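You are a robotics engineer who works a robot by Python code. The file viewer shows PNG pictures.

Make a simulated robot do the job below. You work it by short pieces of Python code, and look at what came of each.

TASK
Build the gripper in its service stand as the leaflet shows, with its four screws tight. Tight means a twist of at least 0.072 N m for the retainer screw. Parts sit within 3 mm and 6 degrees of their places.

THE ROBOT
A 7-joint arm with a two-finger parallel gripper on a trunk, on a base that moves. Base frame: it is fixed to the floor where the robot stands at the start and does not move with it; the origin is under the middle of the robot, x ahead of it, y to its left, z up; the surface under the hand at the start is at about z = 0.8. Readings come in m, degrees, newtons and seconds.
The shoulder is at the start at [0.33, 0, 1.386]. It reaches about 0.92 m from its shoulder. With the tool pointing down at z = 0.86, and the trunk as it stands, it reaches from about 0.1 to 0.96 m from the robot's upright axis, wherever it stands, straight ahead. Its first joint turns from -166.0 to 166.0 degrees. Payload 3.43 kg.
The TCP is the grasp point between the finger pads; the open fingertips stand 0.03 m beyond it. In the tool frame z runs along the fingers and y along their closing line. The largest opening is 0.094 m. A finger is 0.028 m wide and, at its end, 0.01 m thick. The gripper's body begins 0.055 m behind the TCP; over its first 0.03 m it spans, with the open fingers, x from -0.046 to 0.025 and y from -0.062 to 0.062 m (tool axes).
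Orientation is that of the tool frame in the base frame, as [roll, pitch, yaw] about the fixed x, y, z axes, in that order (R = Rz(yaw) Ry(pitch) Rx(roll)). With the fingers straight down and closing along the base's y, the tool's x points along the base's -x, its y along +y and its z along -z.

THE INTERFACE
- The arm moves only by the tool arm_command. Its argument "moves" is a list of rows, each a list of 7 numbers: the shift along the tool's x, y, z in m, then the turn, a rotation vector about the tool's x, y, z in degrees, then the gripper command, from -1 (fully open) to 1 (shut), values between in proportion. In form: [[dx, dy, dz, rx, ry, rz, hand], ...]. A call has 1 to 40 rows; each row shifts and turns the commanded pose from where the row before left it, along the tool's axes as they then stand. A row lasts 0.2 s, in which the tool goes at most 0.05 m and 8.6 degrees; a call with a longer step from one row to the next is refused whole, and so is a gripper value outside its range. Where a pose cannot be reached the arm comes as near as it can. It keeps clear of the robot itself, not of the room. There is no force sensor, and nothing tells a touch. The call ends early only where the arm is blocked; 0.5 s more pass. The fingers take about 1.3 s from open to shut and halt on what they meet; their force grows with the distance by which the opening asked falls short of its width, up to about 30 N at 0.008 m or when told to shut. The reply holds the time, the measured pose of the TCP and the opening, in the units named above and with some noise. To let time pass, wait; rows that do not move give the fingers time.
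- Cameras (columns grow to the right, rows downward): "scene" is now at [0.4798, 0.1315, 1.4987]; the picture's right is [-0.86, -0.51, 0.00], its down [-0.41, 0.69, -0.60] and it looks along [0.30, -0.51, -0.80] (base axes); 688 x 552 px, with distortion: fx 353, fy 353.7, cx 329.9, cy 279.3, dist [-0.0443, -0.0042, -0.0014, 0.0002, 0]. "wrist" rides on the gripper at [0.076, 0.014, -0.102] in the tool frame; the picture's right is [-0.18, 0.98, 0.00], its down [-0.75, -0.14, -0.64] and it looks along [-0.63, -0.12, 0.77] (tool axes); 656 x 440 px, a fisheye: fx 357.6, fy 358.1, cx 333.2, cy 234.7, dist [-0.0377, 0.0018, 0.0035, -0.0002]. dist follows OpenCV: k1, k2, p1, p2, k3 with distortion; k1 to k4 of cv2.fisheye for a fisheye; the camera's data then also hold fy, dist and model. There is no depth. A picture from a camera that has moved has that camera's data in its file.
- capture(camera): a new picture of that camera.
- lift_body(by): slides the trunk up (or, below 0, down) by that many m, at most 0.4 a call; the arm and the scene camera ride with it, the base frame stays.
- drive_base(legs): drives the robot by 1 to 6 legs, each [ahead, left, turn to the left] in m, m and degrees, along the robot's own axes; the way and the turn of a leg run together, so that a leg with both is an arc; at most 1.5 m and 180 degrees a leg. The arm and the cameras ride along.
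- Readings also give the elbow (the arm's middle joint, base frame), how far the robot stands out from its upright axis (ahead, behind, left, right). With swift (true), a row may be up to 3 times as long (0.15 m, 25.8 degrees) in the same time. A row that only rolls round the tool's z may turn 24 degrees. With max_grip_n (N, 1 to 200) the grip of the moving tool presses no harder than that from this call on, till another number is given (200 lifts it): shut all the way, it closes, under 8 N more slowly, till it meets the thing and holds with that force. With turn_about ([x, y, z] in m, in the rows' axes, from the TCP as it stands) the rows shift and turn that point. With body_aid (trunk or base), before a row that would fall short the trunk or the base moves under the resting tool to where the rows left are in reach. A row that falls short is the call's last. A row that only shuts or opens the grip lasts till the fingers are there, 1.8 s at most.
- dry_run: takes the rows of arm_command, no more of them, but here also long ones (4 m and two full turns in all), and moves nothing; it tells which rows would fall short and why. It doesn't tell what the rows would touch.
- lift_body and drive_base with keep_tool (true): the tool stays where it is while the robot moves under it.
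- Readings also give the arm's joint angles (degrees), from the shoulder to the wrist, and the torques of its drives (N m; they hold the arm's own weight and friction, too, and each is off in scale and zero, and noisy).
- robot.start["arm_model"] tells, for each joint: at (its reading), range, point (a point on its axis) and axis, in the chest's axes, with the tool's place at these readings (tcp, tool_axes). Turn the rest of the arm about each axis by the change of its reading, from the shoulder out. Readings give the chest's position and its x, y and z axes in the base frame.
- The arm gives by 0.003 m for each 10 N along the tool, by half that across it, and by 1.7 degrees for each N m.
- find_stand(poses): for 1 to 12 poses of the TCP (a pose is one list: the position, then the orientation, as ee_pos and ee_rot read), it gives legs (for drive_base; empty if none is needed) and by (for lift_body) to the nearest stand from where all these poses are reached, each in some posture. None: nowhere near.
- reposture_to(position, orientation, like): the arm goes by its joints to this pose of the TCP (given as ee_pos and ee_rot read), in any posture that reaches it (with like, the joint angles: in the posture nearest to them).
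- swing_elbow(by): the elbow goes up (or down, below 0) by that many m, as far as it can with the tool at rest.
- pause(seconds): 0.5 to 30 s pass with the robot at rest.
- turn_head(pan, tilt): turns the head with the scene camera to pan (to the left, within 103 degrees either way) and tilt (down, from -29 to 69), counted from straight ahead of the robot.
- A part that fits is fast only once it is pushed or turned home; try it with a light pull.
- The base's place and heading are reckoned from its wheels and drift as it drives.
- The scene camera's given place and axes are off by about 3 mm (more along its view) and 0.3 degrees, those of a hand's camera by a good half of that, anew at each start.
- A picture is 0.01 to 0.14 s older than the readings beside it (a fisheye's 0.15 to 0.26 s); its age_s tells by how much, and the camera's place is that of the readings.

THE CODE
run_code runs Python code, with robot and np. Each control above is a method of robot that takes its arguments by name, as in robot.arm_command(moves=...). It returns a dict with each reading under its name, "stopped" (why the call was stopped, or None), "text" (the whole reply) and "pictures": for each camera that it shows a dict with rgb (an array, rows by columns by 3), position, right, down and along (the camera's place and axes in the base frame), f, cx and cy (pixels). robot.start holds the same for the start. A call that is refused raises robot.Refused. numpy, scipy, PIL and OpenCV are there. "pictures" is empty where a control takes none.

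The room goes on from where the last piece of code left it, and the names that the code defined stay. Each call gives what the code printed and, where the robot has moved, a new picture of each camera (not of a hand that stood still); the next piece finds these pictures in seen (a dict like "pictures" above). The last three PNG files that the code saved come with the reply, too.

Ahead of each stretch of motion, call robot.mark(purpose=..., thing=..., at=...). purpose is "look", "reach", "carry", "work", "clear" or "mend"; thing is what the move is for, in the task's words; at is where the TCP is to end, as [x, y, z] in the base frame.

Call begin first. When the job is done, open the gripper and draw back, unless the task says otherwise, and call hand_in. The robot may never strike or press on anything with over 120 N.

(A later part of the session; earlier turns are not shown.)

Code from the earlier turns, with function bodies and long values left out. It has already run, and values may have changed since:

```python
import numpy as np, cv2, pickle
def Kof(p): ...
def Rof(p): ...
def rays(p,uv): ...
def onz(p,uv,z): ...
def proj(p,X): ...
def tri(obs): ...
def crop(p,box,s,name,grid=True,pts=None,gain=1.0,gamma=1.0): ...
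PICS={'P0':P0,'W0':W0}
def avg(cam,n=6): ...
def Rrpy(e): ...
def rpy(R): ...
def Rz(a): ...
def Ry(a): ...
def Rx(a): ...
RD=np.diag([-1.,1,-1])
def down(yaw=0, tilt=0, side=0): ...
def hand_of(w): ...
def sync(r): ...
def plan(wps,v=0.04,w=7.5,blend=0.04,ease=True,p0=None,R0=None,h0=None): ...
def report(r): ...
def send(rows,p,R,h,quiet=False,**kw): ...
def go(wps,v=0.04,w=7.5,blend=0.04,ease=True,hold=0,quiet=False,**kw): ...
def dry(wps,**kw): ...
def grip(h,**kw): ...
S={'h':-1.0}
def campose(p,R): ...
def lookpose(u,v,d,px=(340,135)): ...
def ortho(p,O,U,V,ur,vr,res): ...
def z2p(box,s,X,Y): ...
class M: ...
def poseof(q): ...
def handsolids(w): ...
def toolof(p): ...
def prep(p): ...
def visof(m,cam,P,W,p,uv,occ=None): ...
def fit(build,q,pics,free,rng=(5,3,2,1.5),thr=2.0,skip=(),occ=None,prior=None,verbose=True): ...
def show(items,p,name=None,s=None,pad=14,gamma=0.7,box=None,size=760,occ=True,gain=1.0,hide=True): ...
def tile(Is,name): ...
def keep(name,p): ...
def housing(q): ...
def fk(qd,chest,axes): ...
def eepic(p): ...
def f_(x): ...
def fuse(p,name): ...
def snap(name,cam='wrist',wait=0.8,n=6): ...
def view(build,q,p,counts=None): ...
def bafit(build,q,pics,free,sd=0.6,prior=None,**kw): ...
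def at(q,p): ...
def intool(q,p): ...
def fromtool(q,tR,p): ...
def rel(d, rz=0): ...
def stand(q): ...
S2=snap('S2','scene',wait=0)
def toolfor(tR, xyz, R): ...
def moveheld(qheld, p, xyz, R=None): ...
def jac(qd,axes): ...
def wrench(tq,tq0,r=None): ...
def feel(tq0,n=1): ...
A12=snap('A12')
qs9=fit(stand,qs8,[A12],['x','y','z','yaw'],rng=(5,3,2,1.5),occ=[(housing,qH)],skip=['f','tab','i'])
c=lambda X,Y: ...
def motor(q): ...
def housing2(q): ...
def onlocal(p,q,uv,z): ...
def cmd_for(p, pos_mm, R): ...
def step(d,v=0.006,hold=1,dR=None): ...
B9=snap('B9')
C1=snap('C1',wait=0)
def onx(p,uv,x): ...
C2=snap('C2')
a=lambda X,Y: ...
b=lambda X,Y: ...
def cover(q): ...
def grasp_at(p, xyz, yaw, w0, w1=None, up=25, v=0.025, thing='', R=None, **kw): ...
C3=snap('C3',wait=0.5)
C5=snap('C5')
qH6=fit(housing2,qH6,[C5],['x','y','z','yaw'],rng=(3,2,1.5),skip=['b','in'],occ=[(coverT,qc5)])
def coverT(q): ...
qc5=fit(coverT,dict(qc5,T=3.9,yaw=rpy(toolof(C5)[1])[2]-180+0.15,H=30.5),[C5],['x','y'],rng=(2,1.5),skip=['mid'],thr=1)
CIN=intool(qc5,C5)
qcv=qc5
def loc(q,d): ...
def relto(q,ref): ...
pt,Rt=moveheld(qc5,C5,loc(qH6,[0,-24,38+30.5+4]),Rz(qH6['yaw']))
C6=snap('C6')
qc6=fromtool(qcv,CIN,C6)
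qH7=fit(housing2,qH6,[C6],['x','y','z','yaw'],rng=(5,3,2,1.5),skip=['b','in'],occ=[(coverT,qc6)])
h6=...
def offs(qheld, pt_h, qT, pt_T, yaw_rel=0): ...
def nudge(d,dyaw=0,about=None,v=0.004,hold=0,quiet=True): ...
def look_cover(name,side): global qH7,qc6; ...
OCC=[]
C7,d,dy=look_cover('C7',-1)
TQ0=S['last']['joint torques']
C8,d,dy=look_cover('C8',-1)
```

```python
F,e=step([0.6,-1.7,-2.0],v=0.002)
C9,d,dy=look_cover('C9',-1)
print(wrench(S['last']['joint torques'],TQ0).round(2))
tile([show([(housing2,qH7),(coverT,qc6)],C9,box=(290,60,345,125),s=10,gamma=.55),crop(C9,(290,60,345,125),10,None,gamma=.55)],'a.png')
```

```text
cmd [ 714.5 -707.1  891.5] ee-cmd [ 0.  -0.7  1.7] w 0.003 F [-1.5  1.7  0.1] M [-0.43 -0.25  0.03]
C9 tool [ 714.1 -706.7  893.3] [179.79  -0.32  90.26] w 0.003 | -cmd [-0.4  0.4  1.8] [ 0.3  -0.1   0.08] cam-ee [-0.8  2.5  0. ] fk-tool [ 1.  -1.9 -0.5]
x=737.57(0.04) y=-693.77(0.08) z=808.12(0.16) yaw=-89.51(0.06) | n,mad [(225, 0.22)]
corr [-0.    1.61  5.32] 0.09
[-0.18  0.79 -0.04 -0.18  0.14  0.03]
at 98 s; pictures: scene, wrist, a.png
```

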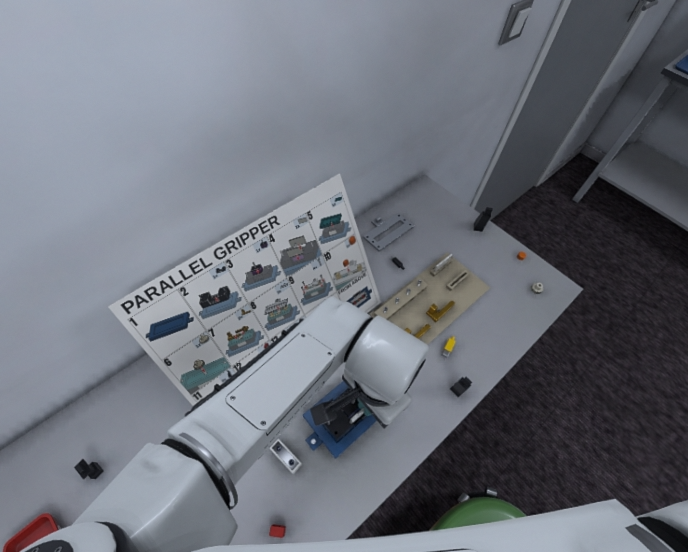

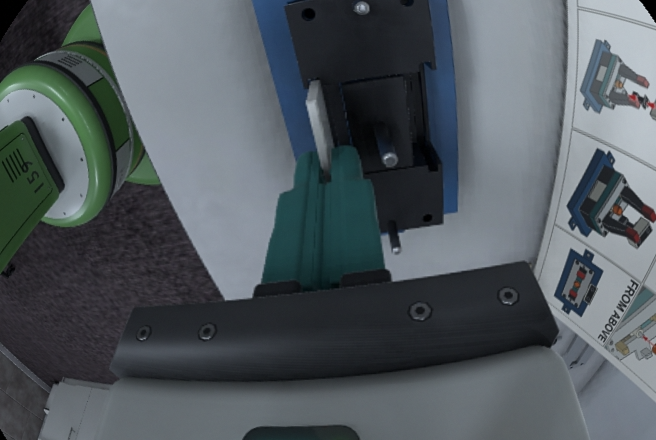

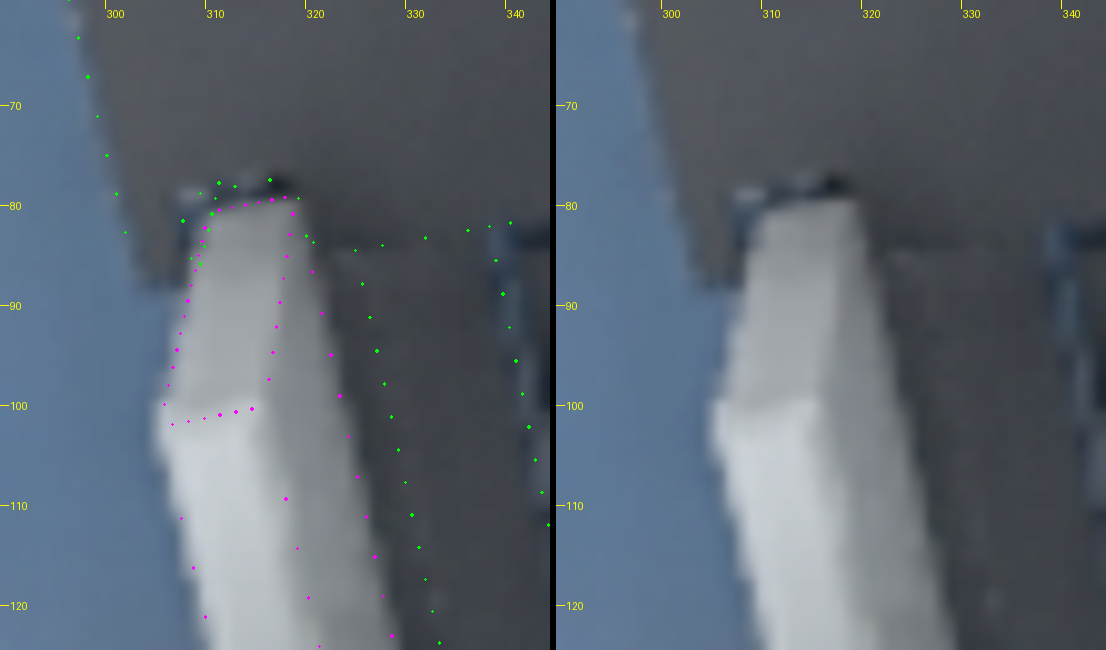

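```python
F,e=step([-0.35,0.1,-4.0],v=0.003)
if F[2]<4: F,e=step([0,0,-11],v=0.006)
C10,d,dy=look_cover('C10',-1)
print(wrench(S['last']['joint torques'],TQ0).round(2), 'tips above housing top',toolof(C10)[0][2]*1000-30-qH7['z']-38)
tile([show([(housing2,qH7),(coverT,qc6)],C10,box=(270,50,400,190),s=5,gamma=.55)],'a.png')
```

```text
cmd [ 714.1 -707.   887.5] ee-cmd [-0.5  0.4  1. ] w 0.003 F [1.2 1.6 0.4] M [-0.34  0.27 -0.03]
cmd [ 714.1 -707.   876.5] ee-cmd [-0.3 -0.6  2.2] w 0.003 F [ 2.5 -1.9  2.1] M [0.48 0.61 0.  ]
C10 tool [ 713.5 -705.8  879.3] [179.76  -0.29  90.12] w 0.003 | -cmd [-0.6  1.3  2.8] [ 0.28 -0.13 -0.05] cam-ee [-0.3  3.7  1. ] fk-tool [ 0.9 -3.4 -0.8]
x=737.05(0.04) y=-692.98(0.07) z=808.42(0.14) yaw=-89.80(0.05) | n,mad [(227, 0.25)]
corr [-0.04  1.56 19.61] -0.07
[ 0.15  0.07  3.45  0.01 -0.05 -0.  ] tips above housing top 2.897992453305392
at 101 s; pictures: scene, wrist, a.png
```

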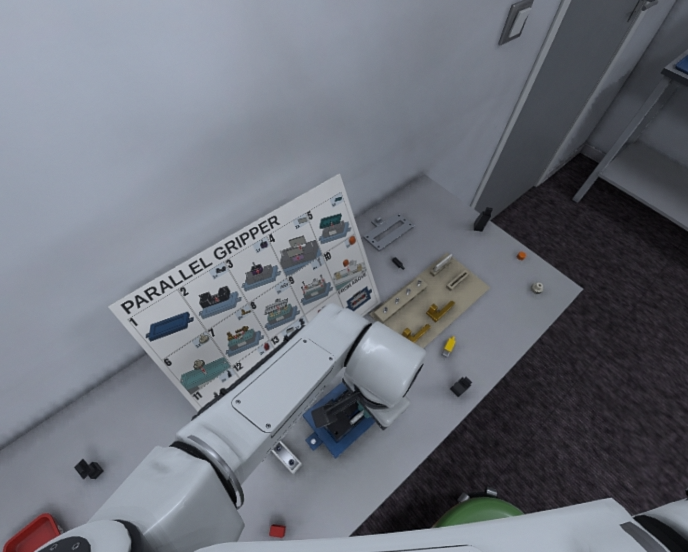

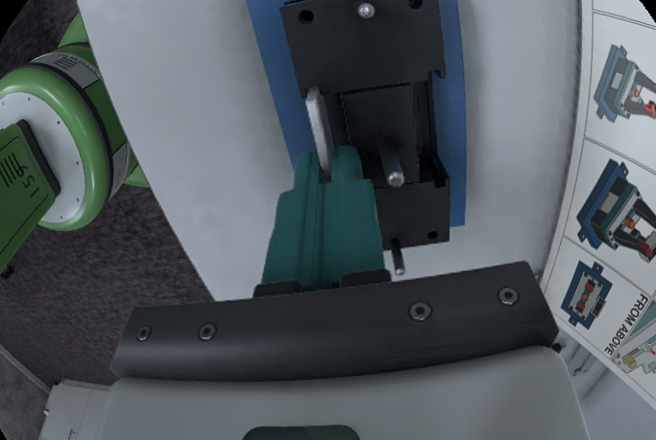

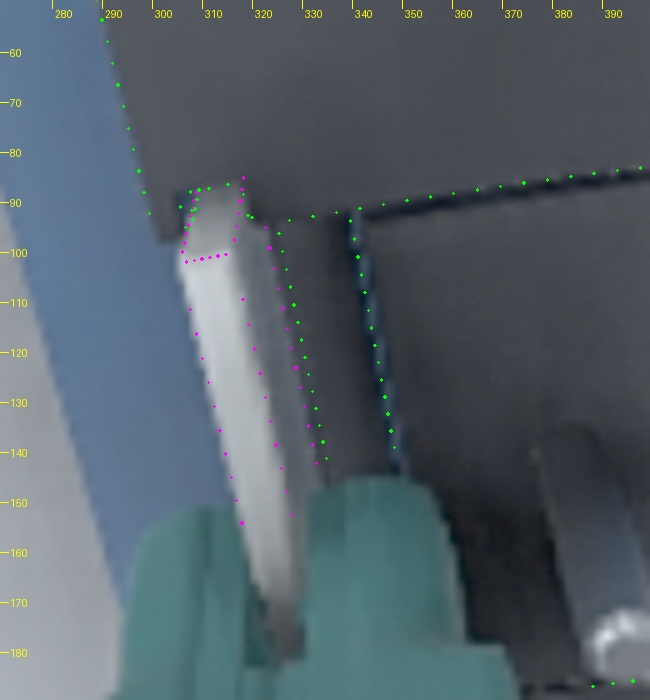

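```python
robot.mark(purpose='clear',thing='side cover',at=(S['p']+[0,0,0.02]).tolist())
step([0,0,-1.5],hold=0)
grip(hand_of(0.010),quiet=True)
go([(S['p']+[-0.0015,0.006,0.018],None)],v=0.015,quiet=True)
C11=snap('C11',wait=0.6)
qH7=fit(housing2,qH7,[C11],['x','y','z','yaw'],rng=(4,3,2,1.5),skip=['b','in','slot','fl'])
def inplace(q,ref,d,yaw=0):
    t=loc(ref,d);q2={k:v for k,v in q.items() if k[-2:] not in('_x','_y','_z')};q2.update(x=t[0],y=t[1],z=t[2],yaw=ref['yaw']+yaw,rx=0,ry=0);return q2
qcv.update(H=26)
tile([show([(housing2,qH7),(coverT,inplace(qcv,qH7,[0,-24,38]))],C11,box=(280,60,410,200),s=5,gamma=.55),crop(C11,(280,60,410,200),5,None,gamma=.55)],'a.png')
```

```text
cmd [ 714.1 -707.   875. ] ee-cmd [-0.4 -0.6  3.8] w 0.003 F [ 0.8 -0.5  6.6] M [0.35 0.01 0.06]
C11 tool [ 712.4 -700.9  893.4] [ 1.7985e+02 -1.7000e-01  9.0010e+01] w 0.0096 | -cmd [-0.2  0.1  0.4] [ 0.15 -0.04 -0.16] cam-ee [-1.5  1.3 -0.7] fk-tool [ 0.3 -2.8  0.2]
x=737.55(0.05) y=-693.97(0.06) z=807.01(0.15) yaw=-89.88(0.06) | n,mad [(186, 0.2)]
at 103 s; pictures: scene, wrist, a.png
```

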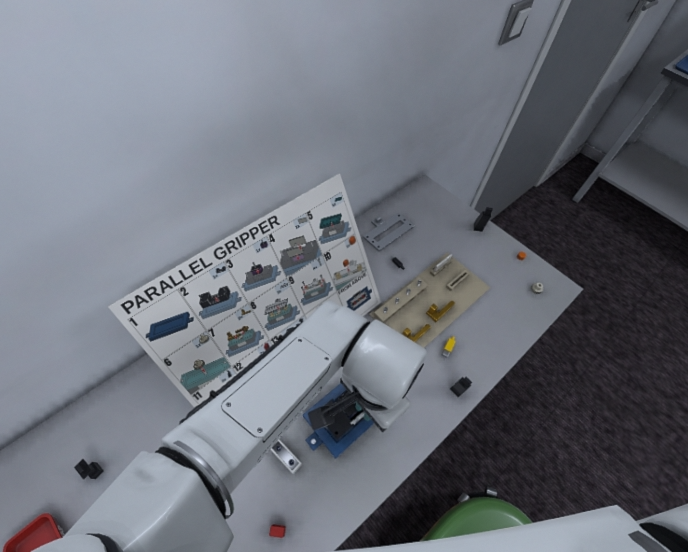

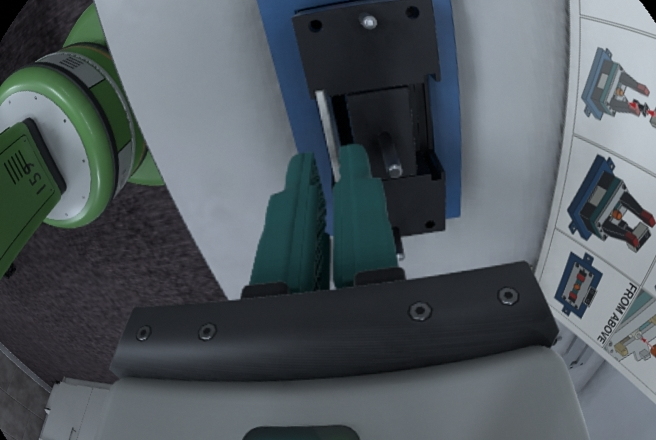

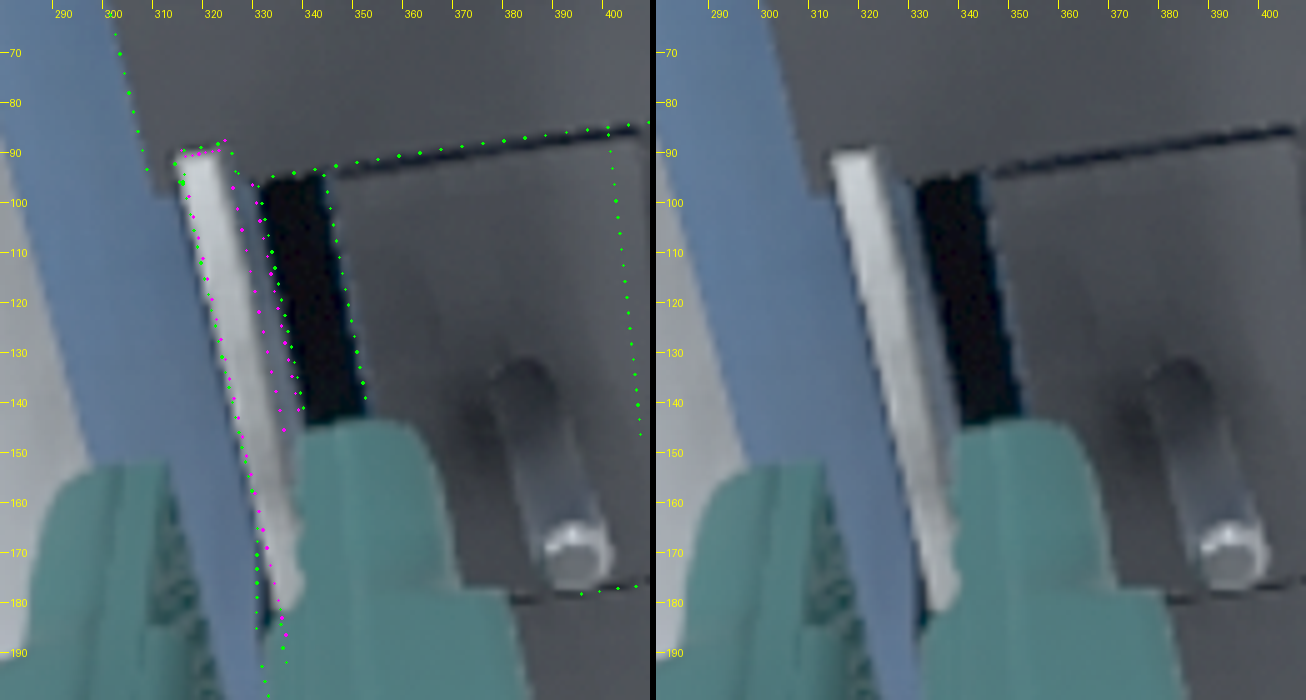

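```python
print(robot.dry_run(moves=[[0,0,0,0,0,0,S['h']]]).keys())
TQ0=S['last']['joint torques']
tg=loc(qH7,[0,-32,38+30+3]);pt,Rt=cmd_for(C11,tg,down(-89.7))
robot.mark(purpose='work',thing='side cover',at=(pt-[0,0,0.003]).tolist())
go([(pt+[0,0,0.006],Rt),(pt,Rt)],v=0.012,quiet=True,hold=1);feel(TQ0)
F,e=step([0,0,-7],v=0.004)
C12=snap('C12',wait=0.5);feel(TQ0)
qH8=fit(housing2,qH7,[C12],['x','y','z','yaw'],rng=(4,3,2,1.5),skip=['b','in','slot','fl'])
print('tcp above housing top',toolof(C12)[0][2]*1000-qH8['z']-38)
tile([show([(housing2,qH8),(coverT,inplace(qcv,qH8,[0,-24,38]))],C12,box=(280,70,430,220),s=5,gamma=.55)],'a.png')
```

```text
dict_keys(['stopped', 'text', 'every row is in reach', 'pictures'])
   F [ 0.9 -0.7  0.4] M [ 0.12  0.24 -0.04]
cmd [ 705.8 -694.1  870.6] ee-cmd [ 1.6 -0.1  6.7] w 0.0096 F [ 1.3 -0.5 18.5] M [ 0.36  0.16 -0.01]
C12 tool [ 706.4 -693.4  877.5] [1.7977e+02 7.0000e-02 9.0630e+01] w 0.0094 | -cmd [0.7 0.7 6.8] [ 0.09 -0.27  0.17] cam-ee [-2.1  1.6  0.3] fk-tool [-0.1 -2.3  0.5]
   F [ 1.6 -0.2 17.9] M [0.33 0.24 0.01]
x=737.93(0.06) y=-694.40(0.06) z=807.33(0.16) yaw=-89.73(0.06) | n,mad [(170, 0.18)]
tcp above housing top 32.12310832133676
at 105 s; pictures: scene, wrist, a.png
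```

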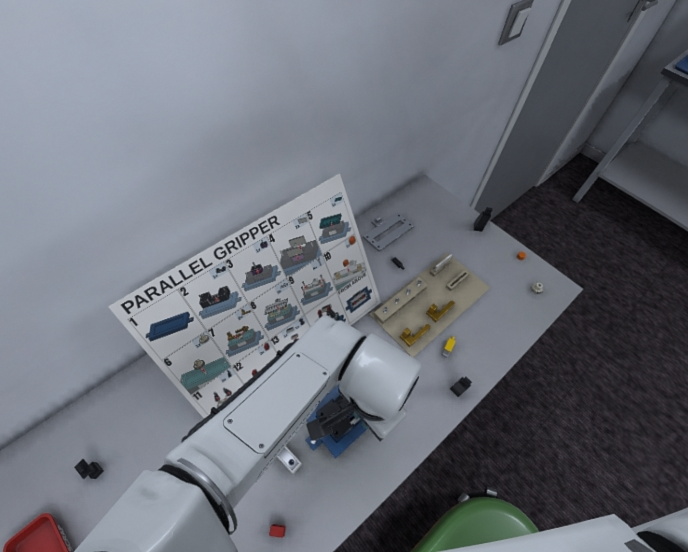

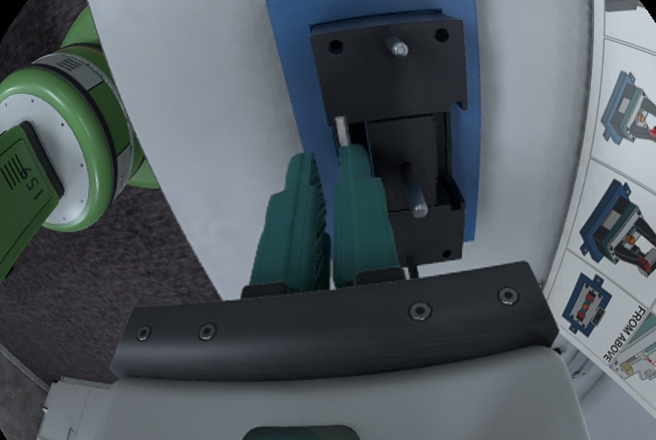

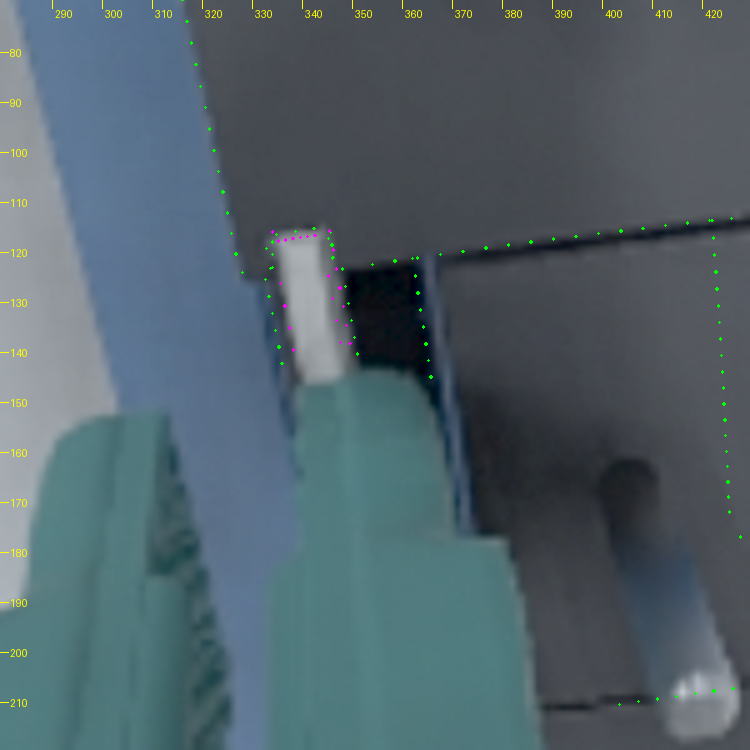

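```python
CT=np.array([0.0785,0.01527,-0.1045])
for n,p in PICS.items():
    if 'raw' in p: fuse(p,n)
def grasp_at(p,xyz,yaw,w0,w1=None,up=25,v=0.025,thing='',R=None,**kw):
    Rg=down(yaw) if R is None else R;pg,Rc=cmd_for(p,np.array(xyz,float),Rg)
    robot.mark(purpose='reach',thing=thing,at=pg.tolist())
    wp=[(pg,Rc,hand_of(w1 or w0))]
    if S['p'][2]>pg[2]+up/1000+0.004: wp=[(pg+[0,0,up/1000],Rc,hand_of(w0))]+wp
    go(wp,v=v,blend=0.02,quiet=True)
    return grip(1.0,**kw)
for k,dv in zip('xyz',(0.36,1.36,2.43)): qH7[k]+=dv;qs9[k]+=dv
qH7=fit(housing2,qH7,[C11],['x','y','z','yaw'],rng=(3,2,1.5),skip=['b','in','slot','fl'])
qcA=dict(x=795.9,y=-1063,z=832,yaw=-89.8,L=53.8,T=3.9,H=22)
qcA=bafit(coverT,qcA,[C1,C2,C3],['x','y','z','yaw'],rng=(5,3,2,1.5),sd=0.8,skip=['b']);print(intool(qcA,C3)[0])
robot.mark(purpose='reach',thing='side cover',at=[0.846,-1.076,0.85])
go([(S['p']+[0,0,0.065],None),([0.80,-0.95,0.94],None,hand_of(0.02)),([0.846,-1.075,0.895],down(-89.8))],v=0.045,blend=0.05)
D1=snap('D1')
qcB=dict(at(qcA,C2));qcB.update(x=846,y=-1063)
qcB=fit(coverT,qcB,[D1],['x','y','yaw'],rng=(6,4,2,1.5),skip=['b']);print(intool(qcB,D1)[0],intool(qcA,C2)[0])
show((coverT,qcB),D1,'a.png',size=700,gamma=.9)
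```

```text
x=737.90(0.05) y=-692.61(0.06) z=809.45(0.15) yaw=-89.88(0.06) | n,mad [(187, 0.21)]
x=795.67(0.60) y=-1064.43(0.92) z=834.46(1.84) yaw=-89.82(0.20) C1_x=-0.22(0.63) C1_y=0.39(0.84) C1_z=-0.08(0.81) C2_x=0.28(0.60) C2_y=-0.59(1.01) C2_z=-3.77(2.25) C3_x=-0.03(0.60) C3_y=-0.00(0.76) C3_z=0.16(0.91) | n,mad [(81, 0.25), (84, 0.4), (44, 0.28)]
[13.99767409  0.32509231 15.51993893]
t 108.2 pos [0.8467, -1.0749, 0.8964] rot [180.0, 0.2, 90.2] w 0.0254 err mm [0.7 0.1 1.4] deg [-0.2 -0.  -0. ] stop None
   q [1.9, 59.9, 95.5, 70.9, -62.6, -75.8, 13.1] tq [-0.39, 18.61, -8.69, 4.85, -0.86, 0.03, 0.03]
D1 tool [  846.6 -1074.5   897.1] [-1.799e+02  9.000e-02  9.022e+01] w 0.0191 | -cmd [0.6 0.5 2.1] [-0.09  0.1   0.02] cam-ee [-0.5  0.5  0.5] fk-tool [-0.5 -2.  -0.6]
x=846.00(0.11) y=-1065.10(0.16) yaw=-89.99(0.35) | n,mad [(83, 0.56)]
[ 9.54879043 -0.48562344 66.35731941] [ 9.01921188  1.5633734  64.38129726]
at 109 s; pictures: scene, wrist, a.png
```

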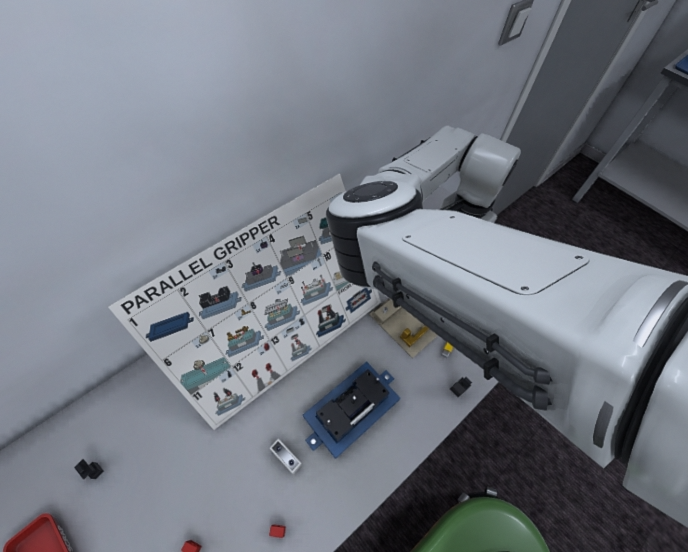

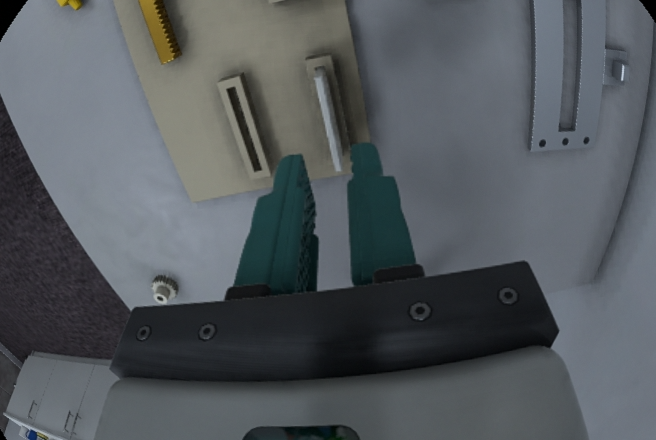

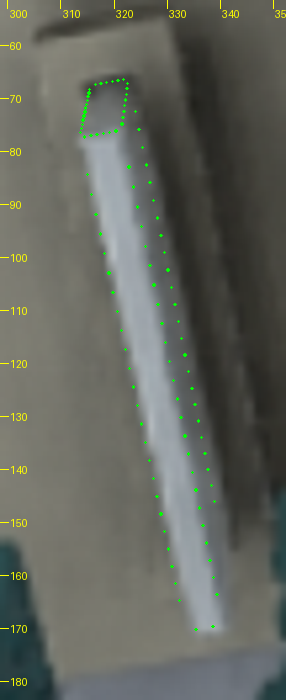

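```python
r=grasp_at(D1,[846.0,-1065.1-12,852],-89.9,0.018,0.014,thing='side cover')
if 0.001<r['width']<0.006:
    robot.mark(purpose='carry',thing='side cover',at=[0.762,-0.705,0.88])
    p0=S['p'].copy();tg=loc(qH7,[12.5,24,38+44+12])/1000
    go([(p0+[0,0,0.04],None),(p0+[-0.03,0.04,0.085],None),([0.765,-0.76,0.94],down(-89.7)),(tg+[0,0,0.025],None),(tg,None)],v=0.04,blend=0.03)
    D2=snap('D2')
    qd=fit(coverT,fromtool(dict(qcv,H=26.5,T=3.9,L=53.8),(np.array([12.5,0,19.5]),Rz(-0.1)@RD),D2),[D2],['x','y'],rng=(5,3,2,1.5),skip=['mid'],thr=1);print(intool(qd,D2)[0])
    OCC=[(coverT,inplace(qcv,qH7,[0,-24,38]))]
    qH7=fit(housing2,qH7,[D2],['x','y','z','yaw'],rng=(5,3,2,1.5),skip=['b','in'],occ=[(coverT,qd)]+OCC)
    print(offs(qd,[0,0,-26.5],qH7,[0,24,38]))
    show([(housing2,qH7),(coverT,qd)],D2,'a.png',box=(270,50,370,160),s=8,gamma=.55)
```

```text
t 111.1 pos [0.8461, -1.0779, 0.8509] rot [179.9, -0.4, 90.3] w 0.0028 err mm [ 0.7 -0.3  1. ] deg [0.31 0.01 0.22] stop None
   q [4.7, 56.3, 95.2, 63.3, -60.6, -71.9, 16.2] tq [0.02, 18.27, -8.05, 5.12, -1.06, -0.13, 0.1]
t 114.1 pos [0.7622, -0.705, 0.906] rot [179.8, -0.2, 90.3] w 0.0028 err mm [0.3 0.1 2.5] deg [ 0.2 -0.2 -0. ] stop None
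   q [-60.6, 74.3, 127.7, 116.0, -56.4, -65.8, 22.6] tq [-0.56, 13.95, -7.09, 5.54, -0.84, -0.04, 0.04]
D2 tool [ 761.7 -703.6  906.4] [179.8   -0.19  90.24] w 0.0028 | -cmd [-0.2  1.5  2.9] [ 0.19 -0.2  -0.06] cam-ee [-0.6  3.2 -0.1] fk-tool [ 0.1 -1.4  0.8]
x=761.88(0.08) y=-691.41(0.16) | n,mad [(64, 0.29)]
[12.13684726  0.16656803 19.49937615]
x=737.58(0.08) y=-692.50(0.08) z=809.29(0.23) yaw=-89.53(0.07) | n,mad [(227, 0.24)]
(array([ -0.38902414,  -0.97876637, -13.10056472]), np.float64(0.13728111731239778))
at 115 s; pictures: scene, wrist, a.png
```

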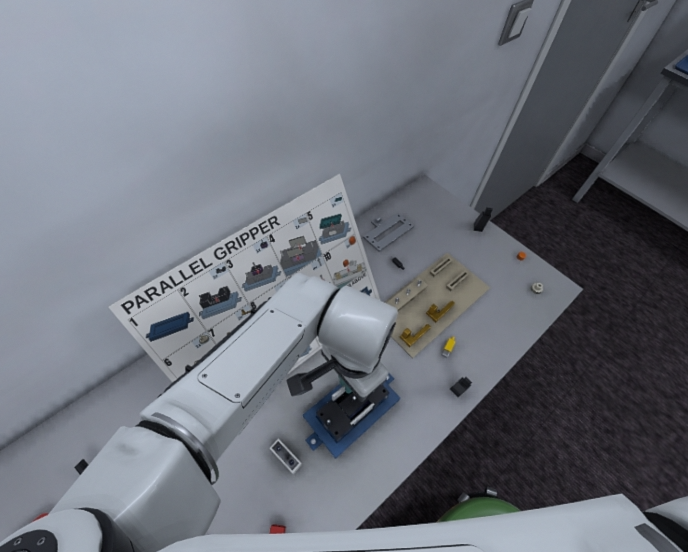

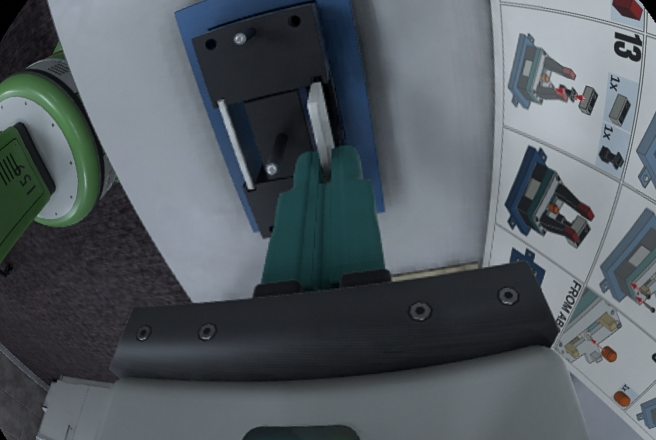

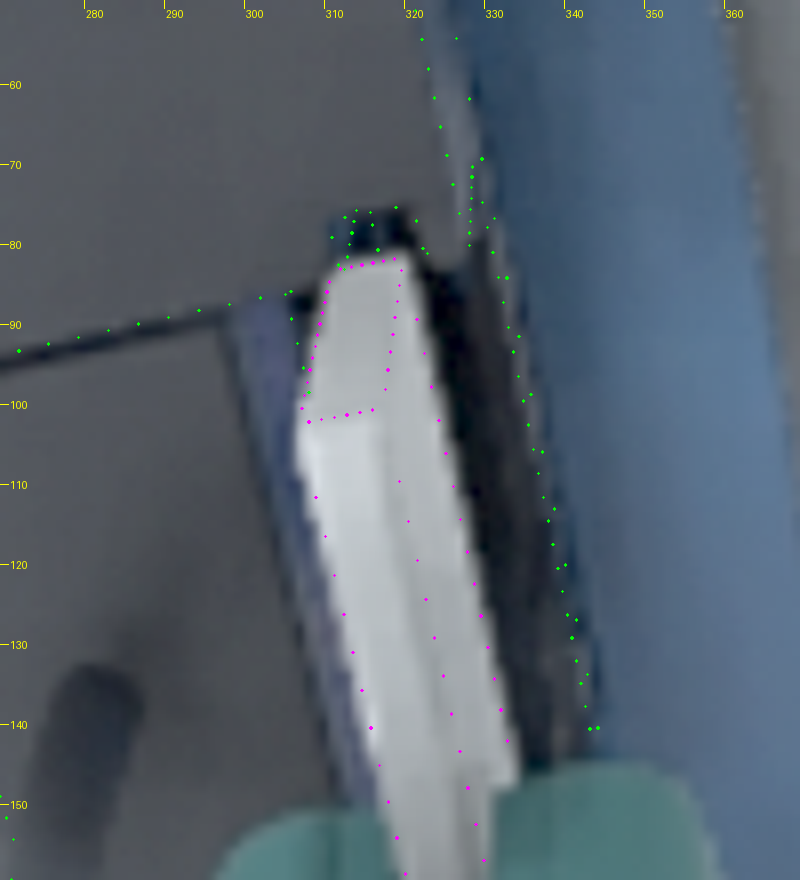

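```python
DIN=intool(qd,D2);qcd=qd
def look_cover(name,side):
    global qH7,qd
    p=snap(name,wait=0.6);qd=fromtool(qcd,DIN,p)
    qH7=fit(housing2,qH7,[p],['x','y','z','yaw'],rng=(4,3,2,1.5),skip=['b','in'],occ=[(coverT,qd)]+OCC,verbose=False)
    d,dy=offs(qd,[0,0,-26.5],qH7,[0,24*side,38]);print('corr',d.round(2),round(dy,2));return p,d,dy
nudge([-0.4,-1.0,-10.8],0.1,v=0.008)
D3,d,dy=look_cover('D3',1);TQ0=S['last']['joint torques']
F,e=step([0.7*d[0],0.7*d[1],d[2]-3],v=0.003)
D4,d,dy=look_cover('D4',1);feel(TQ0)
tile([show([(housing2,qH7),(coverT,qd)],D4,box=(290,60,345,125),s=10,gamma=.55),crop(D3,(290,60,345,125),10,None,gamma=.55)],'a.png')
```

```text
D3 tool [ 761.6 -704.6  894.5] [179.77  -0.23  90.2 ] w 0.0028 | -cmd [0.  1.5 1.9] [ 0.23 -0.23 -0.2 ] cam-ee [-1.9  0.8  0.3] fk-tool [ 0.  -2.   0.5]
corr [ 0.   -0.3  -0.99] 0.1
cmd [ 761.5 -706.3  888.7] ee-cmd [1.  0.3 1.8] w 0.0028 F [0.7 1.  1.1] M [-0.15  0.2  -0.  ]
D4 tool [ 762.1 -704.5  890.3] [179.71  -0.24  90.23] w 0.0028 | -cmd [0.6 1.8 1.6] [ 0.24 -0.29 -0.17] cam-ee [-0.6  3.2 -0.9] fk-tool [ 0.1 -1.1  0.5]
corr [-0.28 -0.51  3.51] 0.12
   F [ 0.5 -0.1 -0.6] M [0.03 0.1  0.01]
at 118 s; pictures: scene, wrist, a.png
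```

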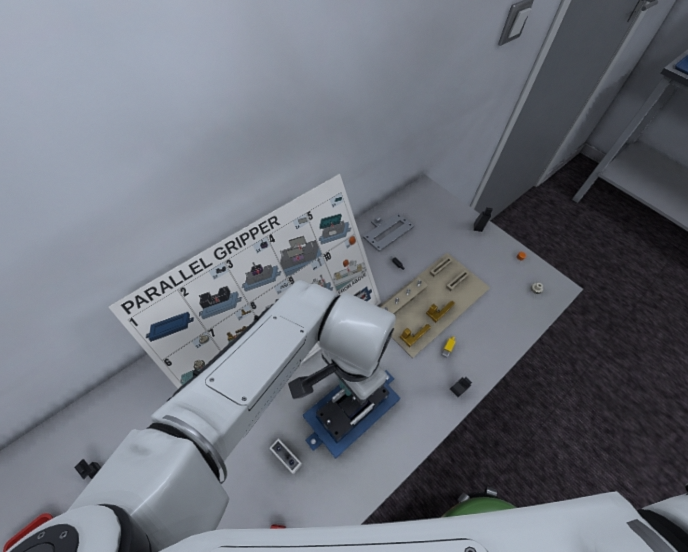

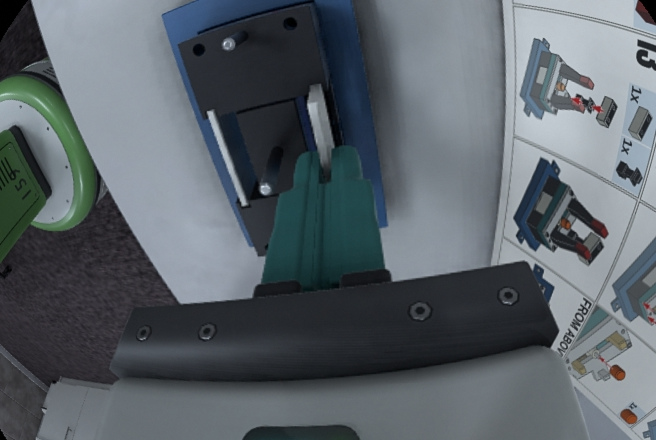

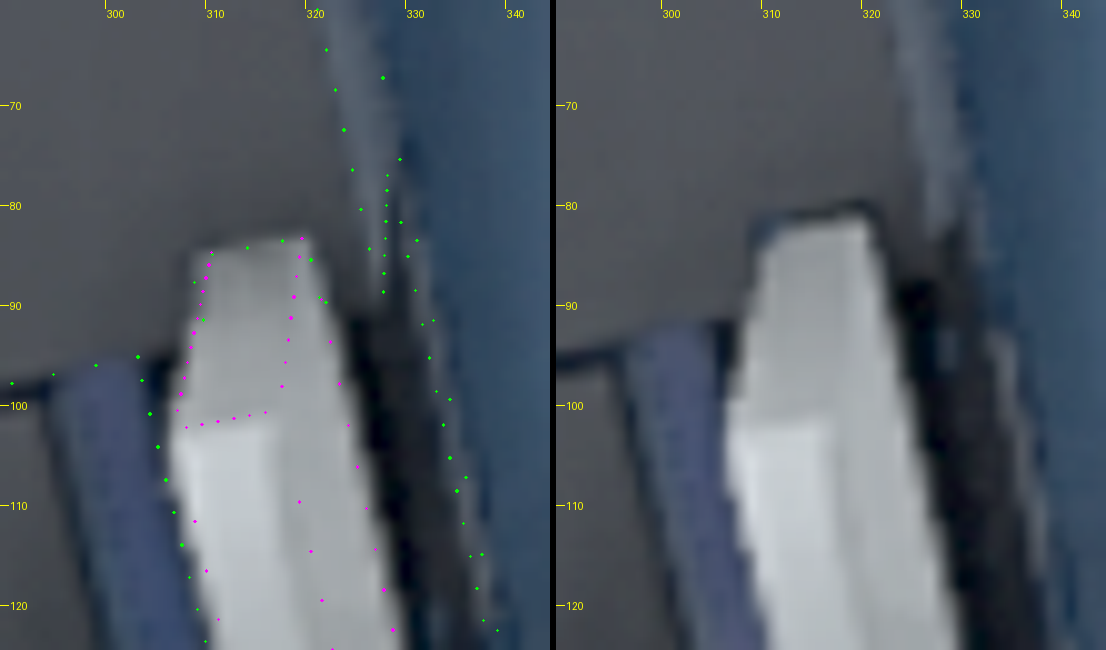

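```python
F,e=step([-0.2,-0.3,-11.3],v=0.006,hold=0)
grip(hand_of(0.010),quiet=True)
tg=loc(qH7,[0,32,38+30+3]);pt,Rt=cmd_for(D4,tg,down(-89.7))
robot.mark(purpose='work',thing='side cover',at=(pt-[0,0,0.003]).tolist())
go([(S['p']+[0,0,0.016],None),(pt+[0,0,0.014],Rt)],v=0.012,quiet=True,blend=0.004)
D5=snap('D5',wait=0.5);TQ0=S['last']['joint torques']
qH7=fit(housing2,qH7,[D5],['x','y','z','yaw'],rng=(4,3,2,1.5),skip=['b','in','slot','fl'])
qk=fit(coverT,inplace(qcd,qH7,[0,24,38]),[D5],['x','y'],rng=(3,2,1.5),occ=[(housing2,qH7)],skip=['b','mid']);print(relto(qk,qH7))
show([(housing2,qH7),(coverT,inplace(qcd,qH7,[0,24,38]))],D5,'a.png',box=(200,60,340,200),s=5,gamma=.55)
if np.abs(relto(qk,qH7)[0]-[0,24,38]).max()<1.5:
    F,e=step([0,0,-22.5],v=0.008)
    D6=snap('D6',wait=0.5)
    qH8=fit(housing2,qH7,[D6],['x','y','z','yaw'],rng=(4,3,2,1.5),skip=['b','in','slot','fl'])
    print('tcp above housing top',toolof(D6)[0][2]*1000-qH8['z']-38)
```

```text
cmd [ 761.3 -706.6  877.4] ee-cmd [-0.1  2.   1.7] w 0.0028 F [ 0.6 -0.4  0.7] M [ 0.18  0.08 -0.02]
D5 tool [ 769.5 -692.8  894.8] [179.96   0.24  90.69] w 0.0097 | -cmd [-0.1  1.6  1.5] [-0.01 -0.33  0.23] cam-ee [0.6 3.  0.7] fk-tool [ 0.4 -0.4  0.3]
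x=738.76(0.12) y=-693.15(0.07) z=809.99(0.23) yaw=-89.49(0.09) | n,mad [(165, 0.16)]
x=761.52(0.09) y=-692.99(0.13) | n,mad [(34, 0.18)]
(array([ 0.05, 22.77, 38.  ]), 0.0)
cmd [ 769.6 -694.4  870.7] ee-cmd [0.7 0.4 7.3] w 0.0096 F [-0.2 -1.1 19.1] M [ 0.32 -0.24  0.06]
D6 tool [ 770.  -693.4  878.1] [-179.84    0.26   90.68] w 0.0097 | -cmd [0.4 1.  7.4] [-0.02 -0.13  0.22] cam-ee [-0.7  1.1  0.2] fk-tool [-0.3 -1.8  0.1]
x=738.66(0.12) y=-692.20(0.07) z=810.72(0.24) yaw=-89.63(0.08) | n,mad [(160, 0.23)]
tcp above housing top 29.35695494155766
at 123 s; pictures: scene, wrist, a.png
```

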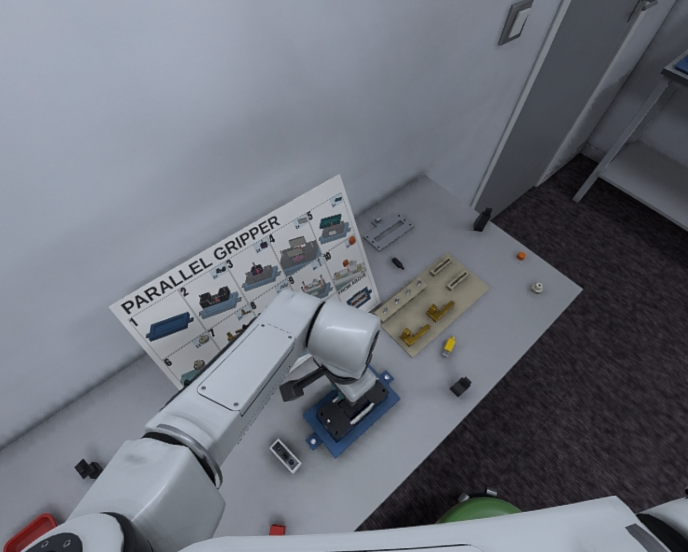

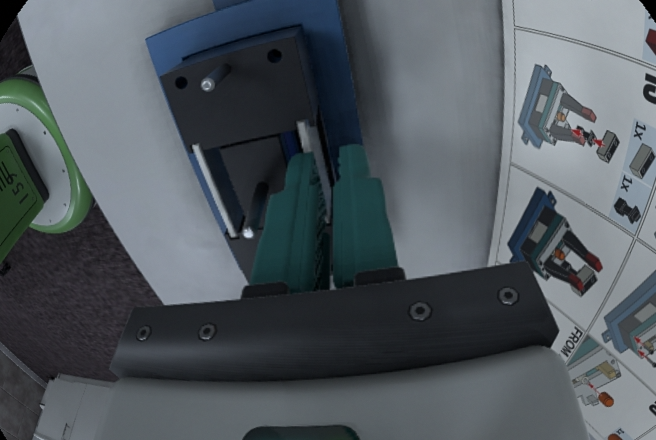

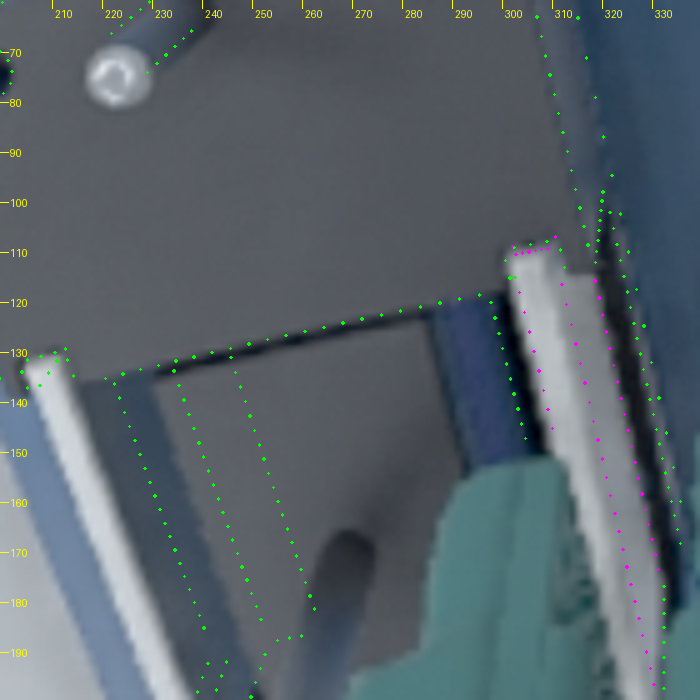

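```python
def guide(q):
    m=M();L=q['L']/2;W=q['W']/2;H=q['H'];l=q['l']/2;w=q['w']/2;f=H-q['d']
    m.rect(-L,L,-W,W,H,tag='o');m.rect(-L,L,-W,W,0,tag='b');m.rect(-l,l,-w,w,H,tag='i');m.rect(-l,l,-w,w,f,tag='f')
    m.circ(0,0,f,q['cr'],tag='c')
    for sg in(-1,1):
        m.solid(sg*l,sg*L,-W,W,0,H);m.solid(-L,L,sg*w,sg*W,0,H)
        m.circ(sg*q['px'],0,H,q['pr'],tag='p')
        for s2 in(-1,1): m.circ(sg*56,s2*20,H,q['hr'],tag='h');m.seg((sg*L,s2*W,0),(sg*L,s2*W,H),n=4,tag='v')
    m.solid(-L,L,-W,W,0,f);return m
print((onz(S2,[(278,450),(304,470),(254,537),(230,514)],0.814)*1000).round(1))
qg=dict(x=738,y=-217,z=800,yaw=-98,L=124,W=58,H=14,l=100,w=42,d=10,cr=3.5,px=56.8,pr=2.6,hr=2.6)
qg=fit(guide,qg,[S2],['x','y','yaw'],rng=(7,5,3,2),skip=['f','i','c'])
def merge(m,m2,d=(0,0,0),yaw=0,pre=''):
    R=Rz(yaw);d=np.array(d,float)
    for e in m2.e:
        m.e.append((e[0],R@e[1]+d,R@e[2]+d if e[0]=='s' else e[2],e[3],pre+e[4]))
    for lo,hi in m2.b:
        a_,b_=R@lo+d,R@hi+d;m.b.append((np.minimum(a_,b_),np.maximum(a_,b_)))
    for x,y,r_,z0,z1 in m2.c:
        c_=R@[x,y,0]+d;m.c.append((c_[0],c_[1],r_,z0+d[2],z1+d[2]))
    return m
HD={k:qH7[k] for k in qH7 if k not in('x','y','z','yaw','rx','ry') and k[-2:] not in('_x','_y','_z')}
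def asm(q):
    m=M();merge(m,stand(dict(L=q['sL'],W=q['sW'],H=q['sH'],l=126,w=60,d=8,tw=q['tw'],tl=q['tl'],th=q['th'])),(q['sx'],q['sy'],q['sz']-q['sH']),pre='s')
    m.e=[e for e in m.e if e[4] not in('sf','si')]
    h=housing2(HD);h.e=[e for e in h.e if e[4] not in('b','in','fl','slot')];merge(m,h,pre='H')
    m.solid(-23,23,-14,14,5,37.8)
    for sg in(-1,1): m.solid(-27,27,sg*22,sg*26,11,37.8)
    m.cyl(0,0,3,40,q['shz']-2,n=8,tag='shaft')
    for f in PLACED: f(m,q)
    return m
PLACED=[]
qa=dict(x=738.3,y=-692.7,z=809.7,yaw=-89.65,sL=157,sW=92,sH=18,sx=0,sy=0,sz=8,tw=24,tl=22,th=5,shz=68)
AP=[B9,A12,C5,C11,C12,D2,D5]
for p in AP: qa[p['name']+'_x']=0
qa=bafit(asm,qa,AP,['x','y','z','yaw','sL','sW','sH','sx','sy','sz','tw','tl','th'],rng=(4,2,1.5),sd=0.8,prior={'sH':(18,0.5)})
show((asm,qa),C5,'a.png',size=800,gamma=.6)
dry([(S['p']+[0,0,0.07],None),([qg['x']/1000,qg['y']/1000,0.93],down(qg['yaw'])),([qg['x']/1000,qg['y']/1000+0.02,0.833],None)],v=0.045)
```

```text
[[ 755.5 -271.4  814. ]
 [ 697.4 -268.8  814. ]
 [ 710.7 -144.2  814. ]
 [ 764.2 -148.4  814. ]]
x=740.90(0.22) y=-208.75(0.20) yaw=-95.01(0.30) | n,mad [(174, 0.36)]
x=738.30(0.42) y=-692.99(0.53) z=809.65(0.41) yaw=-89.64(0.03) sL=158.94(0.41) sW=94.09(0.21) sH=17.99(0.30) sx=-0.26(0.21) sy=-0.21(0.06) sz=7.35(0.36) tw=24.38(0.23) tl=22.22(0.29) th=4.01(0.67) B9_x=-0.23(0.42) B9_y=-0.44(0.54) B9_z=0.13(0.44) A12_x=0.16(0.42) A12_y=-0.22(0.54) A12_z=-0.29(0.44) C5_x=0.12(0.42) C5_y=1.25(0.54) C5_z=0.53(0.46) C11_x=-0.20(0.42) C11_y=0.40(0.54) C11_z=-0.21(0.43) C12_x=0.11(0.42) C12_y=-0.04(0.53) C12_z=0.07(0.43) D2_x=-0.64(0.43) D2_y=0.51(0.54) D2_z=-0.21(0.46) D5_x=0.34(0.42) D5_y=-0.19(0.53) D5_z=0.16(0.43) | n,mad [(332, 0.22), (382, 0.25), (248, 0.25), (234, 0.28), (210, 0.28), (224, 0.27), (257, 0.21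)]
16 every row is in reach
at 123 s; pictures: scene, wrist, a.png
```

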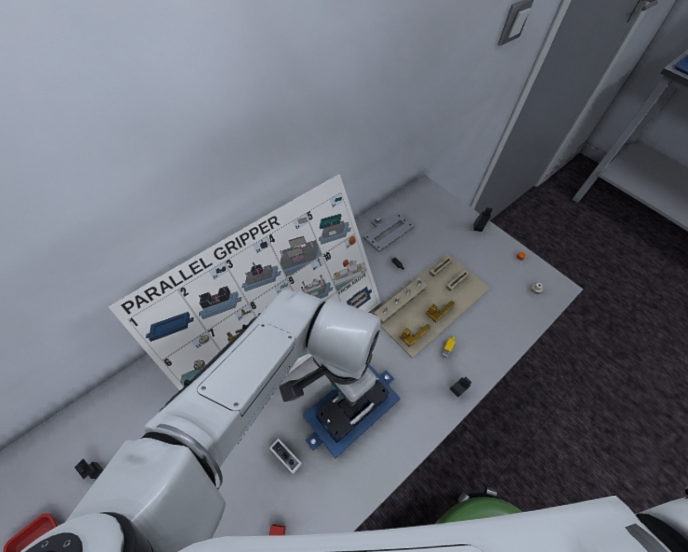

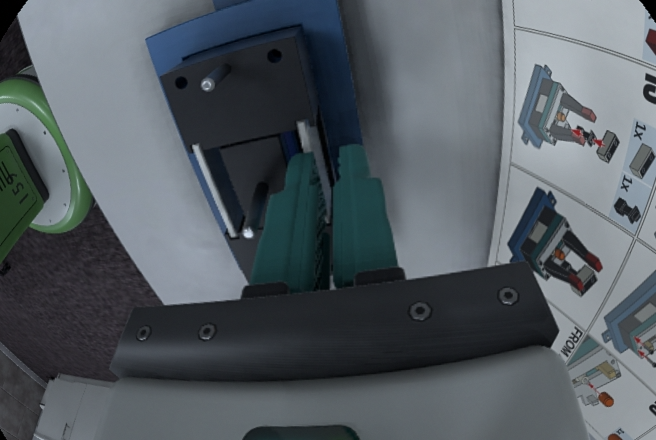

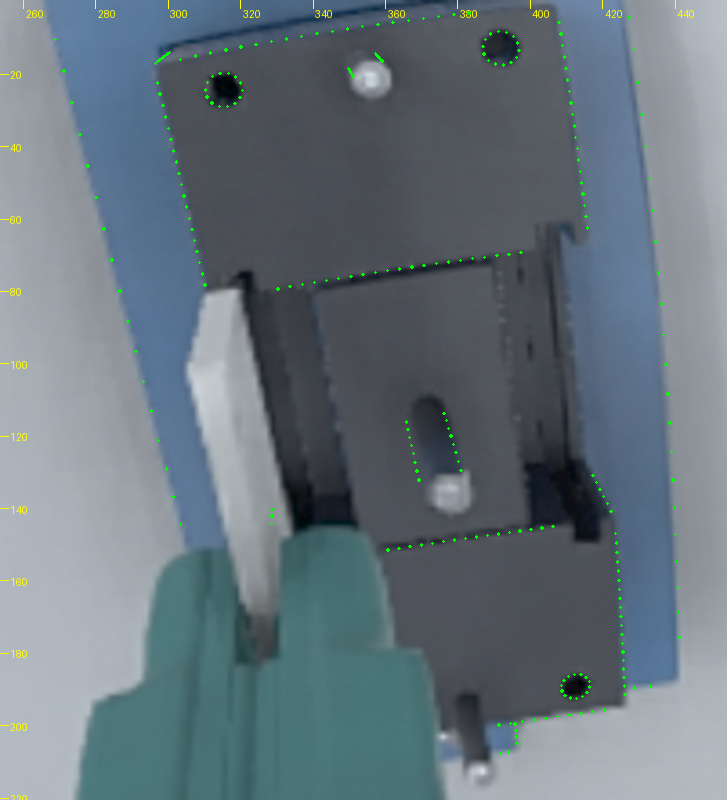

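```python
robot.mark(purpose='reach',thing='guide',at=[0.742,-0.195,0.833])
go([(S['p']+[0,0,0.07],None),([0.74,-0.23,0.935],down(-95),hand_of(0.08))],v=0.045,blend=0.05)
E1=snap('E1')
qg=fit(guide,qg,[E1],['x','y','yaw'],rng=(9,6,4,2),skip=['f','i','c'])
g=loc(qg,[-15,0,0])/1000
go([([g[0],g[1],0.872],down(qg['yaw']))],v=0.03,quiet=True)
E2=snap('E2')
qg=bafit(guide,qg,[E1,E2],['x','y','z','yaw','H','l','w','d','cr','px','pr','hr'],rng=(5,3,2,1.5),sd=0.8)
tile([show((guide,qg),p,size=800,gamma=.7) for p in(E1,E2)],'a.png')
```

```text
t 125.7 pos [0.7386, -0.2324, 0.9367] rot [179.8, 0.1, 85.1] w 0.0801 err mm [-1.4 -2.4  1.7] deg [-0.12 -0.19  0.1 ] stop None
   q [-95.3, 80.1, 119.0, 63.8, -94.1, -59.6, 126.1] tq [-0.44, 22.97, -8.53, 0.23, -0.72, 0.07, 0.04]
E1 tool [ 737.9 -230.9  936.3] [ 1.7966e+02 -1.0000e-01  8.5140e+01] w 0.0801 | -cmd [-2.1 -0.9  1.3] [ 0.07 -0.35  0.14] cam-ee [-1.2  2.7 -1.3] fk-tool [-0.5  0.3 -0.1]
x=739.27(0.09) y=-209.82(0.31) yaw=-94.65(0.17) | n,mad [(52, 0.22)]
E2 tool [ 738.3 -194.1  873.3] [ 1.7962e+02 -1.0000e-01  8.5150e+01] w 0.0801 | -cmd [-2.1  0.8  1.3] [ 0.07 -0.39 -0.2 ] cam-ee [-0.5  2.4 -1. ] fk-tool [-0.1 -0.7  0.2]
x=740.60(0.59) y=-209.60(1.86) z=802.97(1.47) yaw=-94.64(0.08) H=15.65(1.14) l=100.43(0.27) w=41.63(0.22) d=15.83(12.00) cr=5.34(12.00) px=54.64(0.21) pr=4.90(0.17) hr=5.96(0.17) E1_x=-0.07(0.58) E1_y=-0.63(1.88) E1_z=2.09(1.00) E2_x=0.07(0.58) E2_y=0.35(1.86) E2_z=-0.11(0.86) | n,mad [(141, 0.16), (171, 0.17)]
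at 129 s; pictures: scene, wrist, a.png
```

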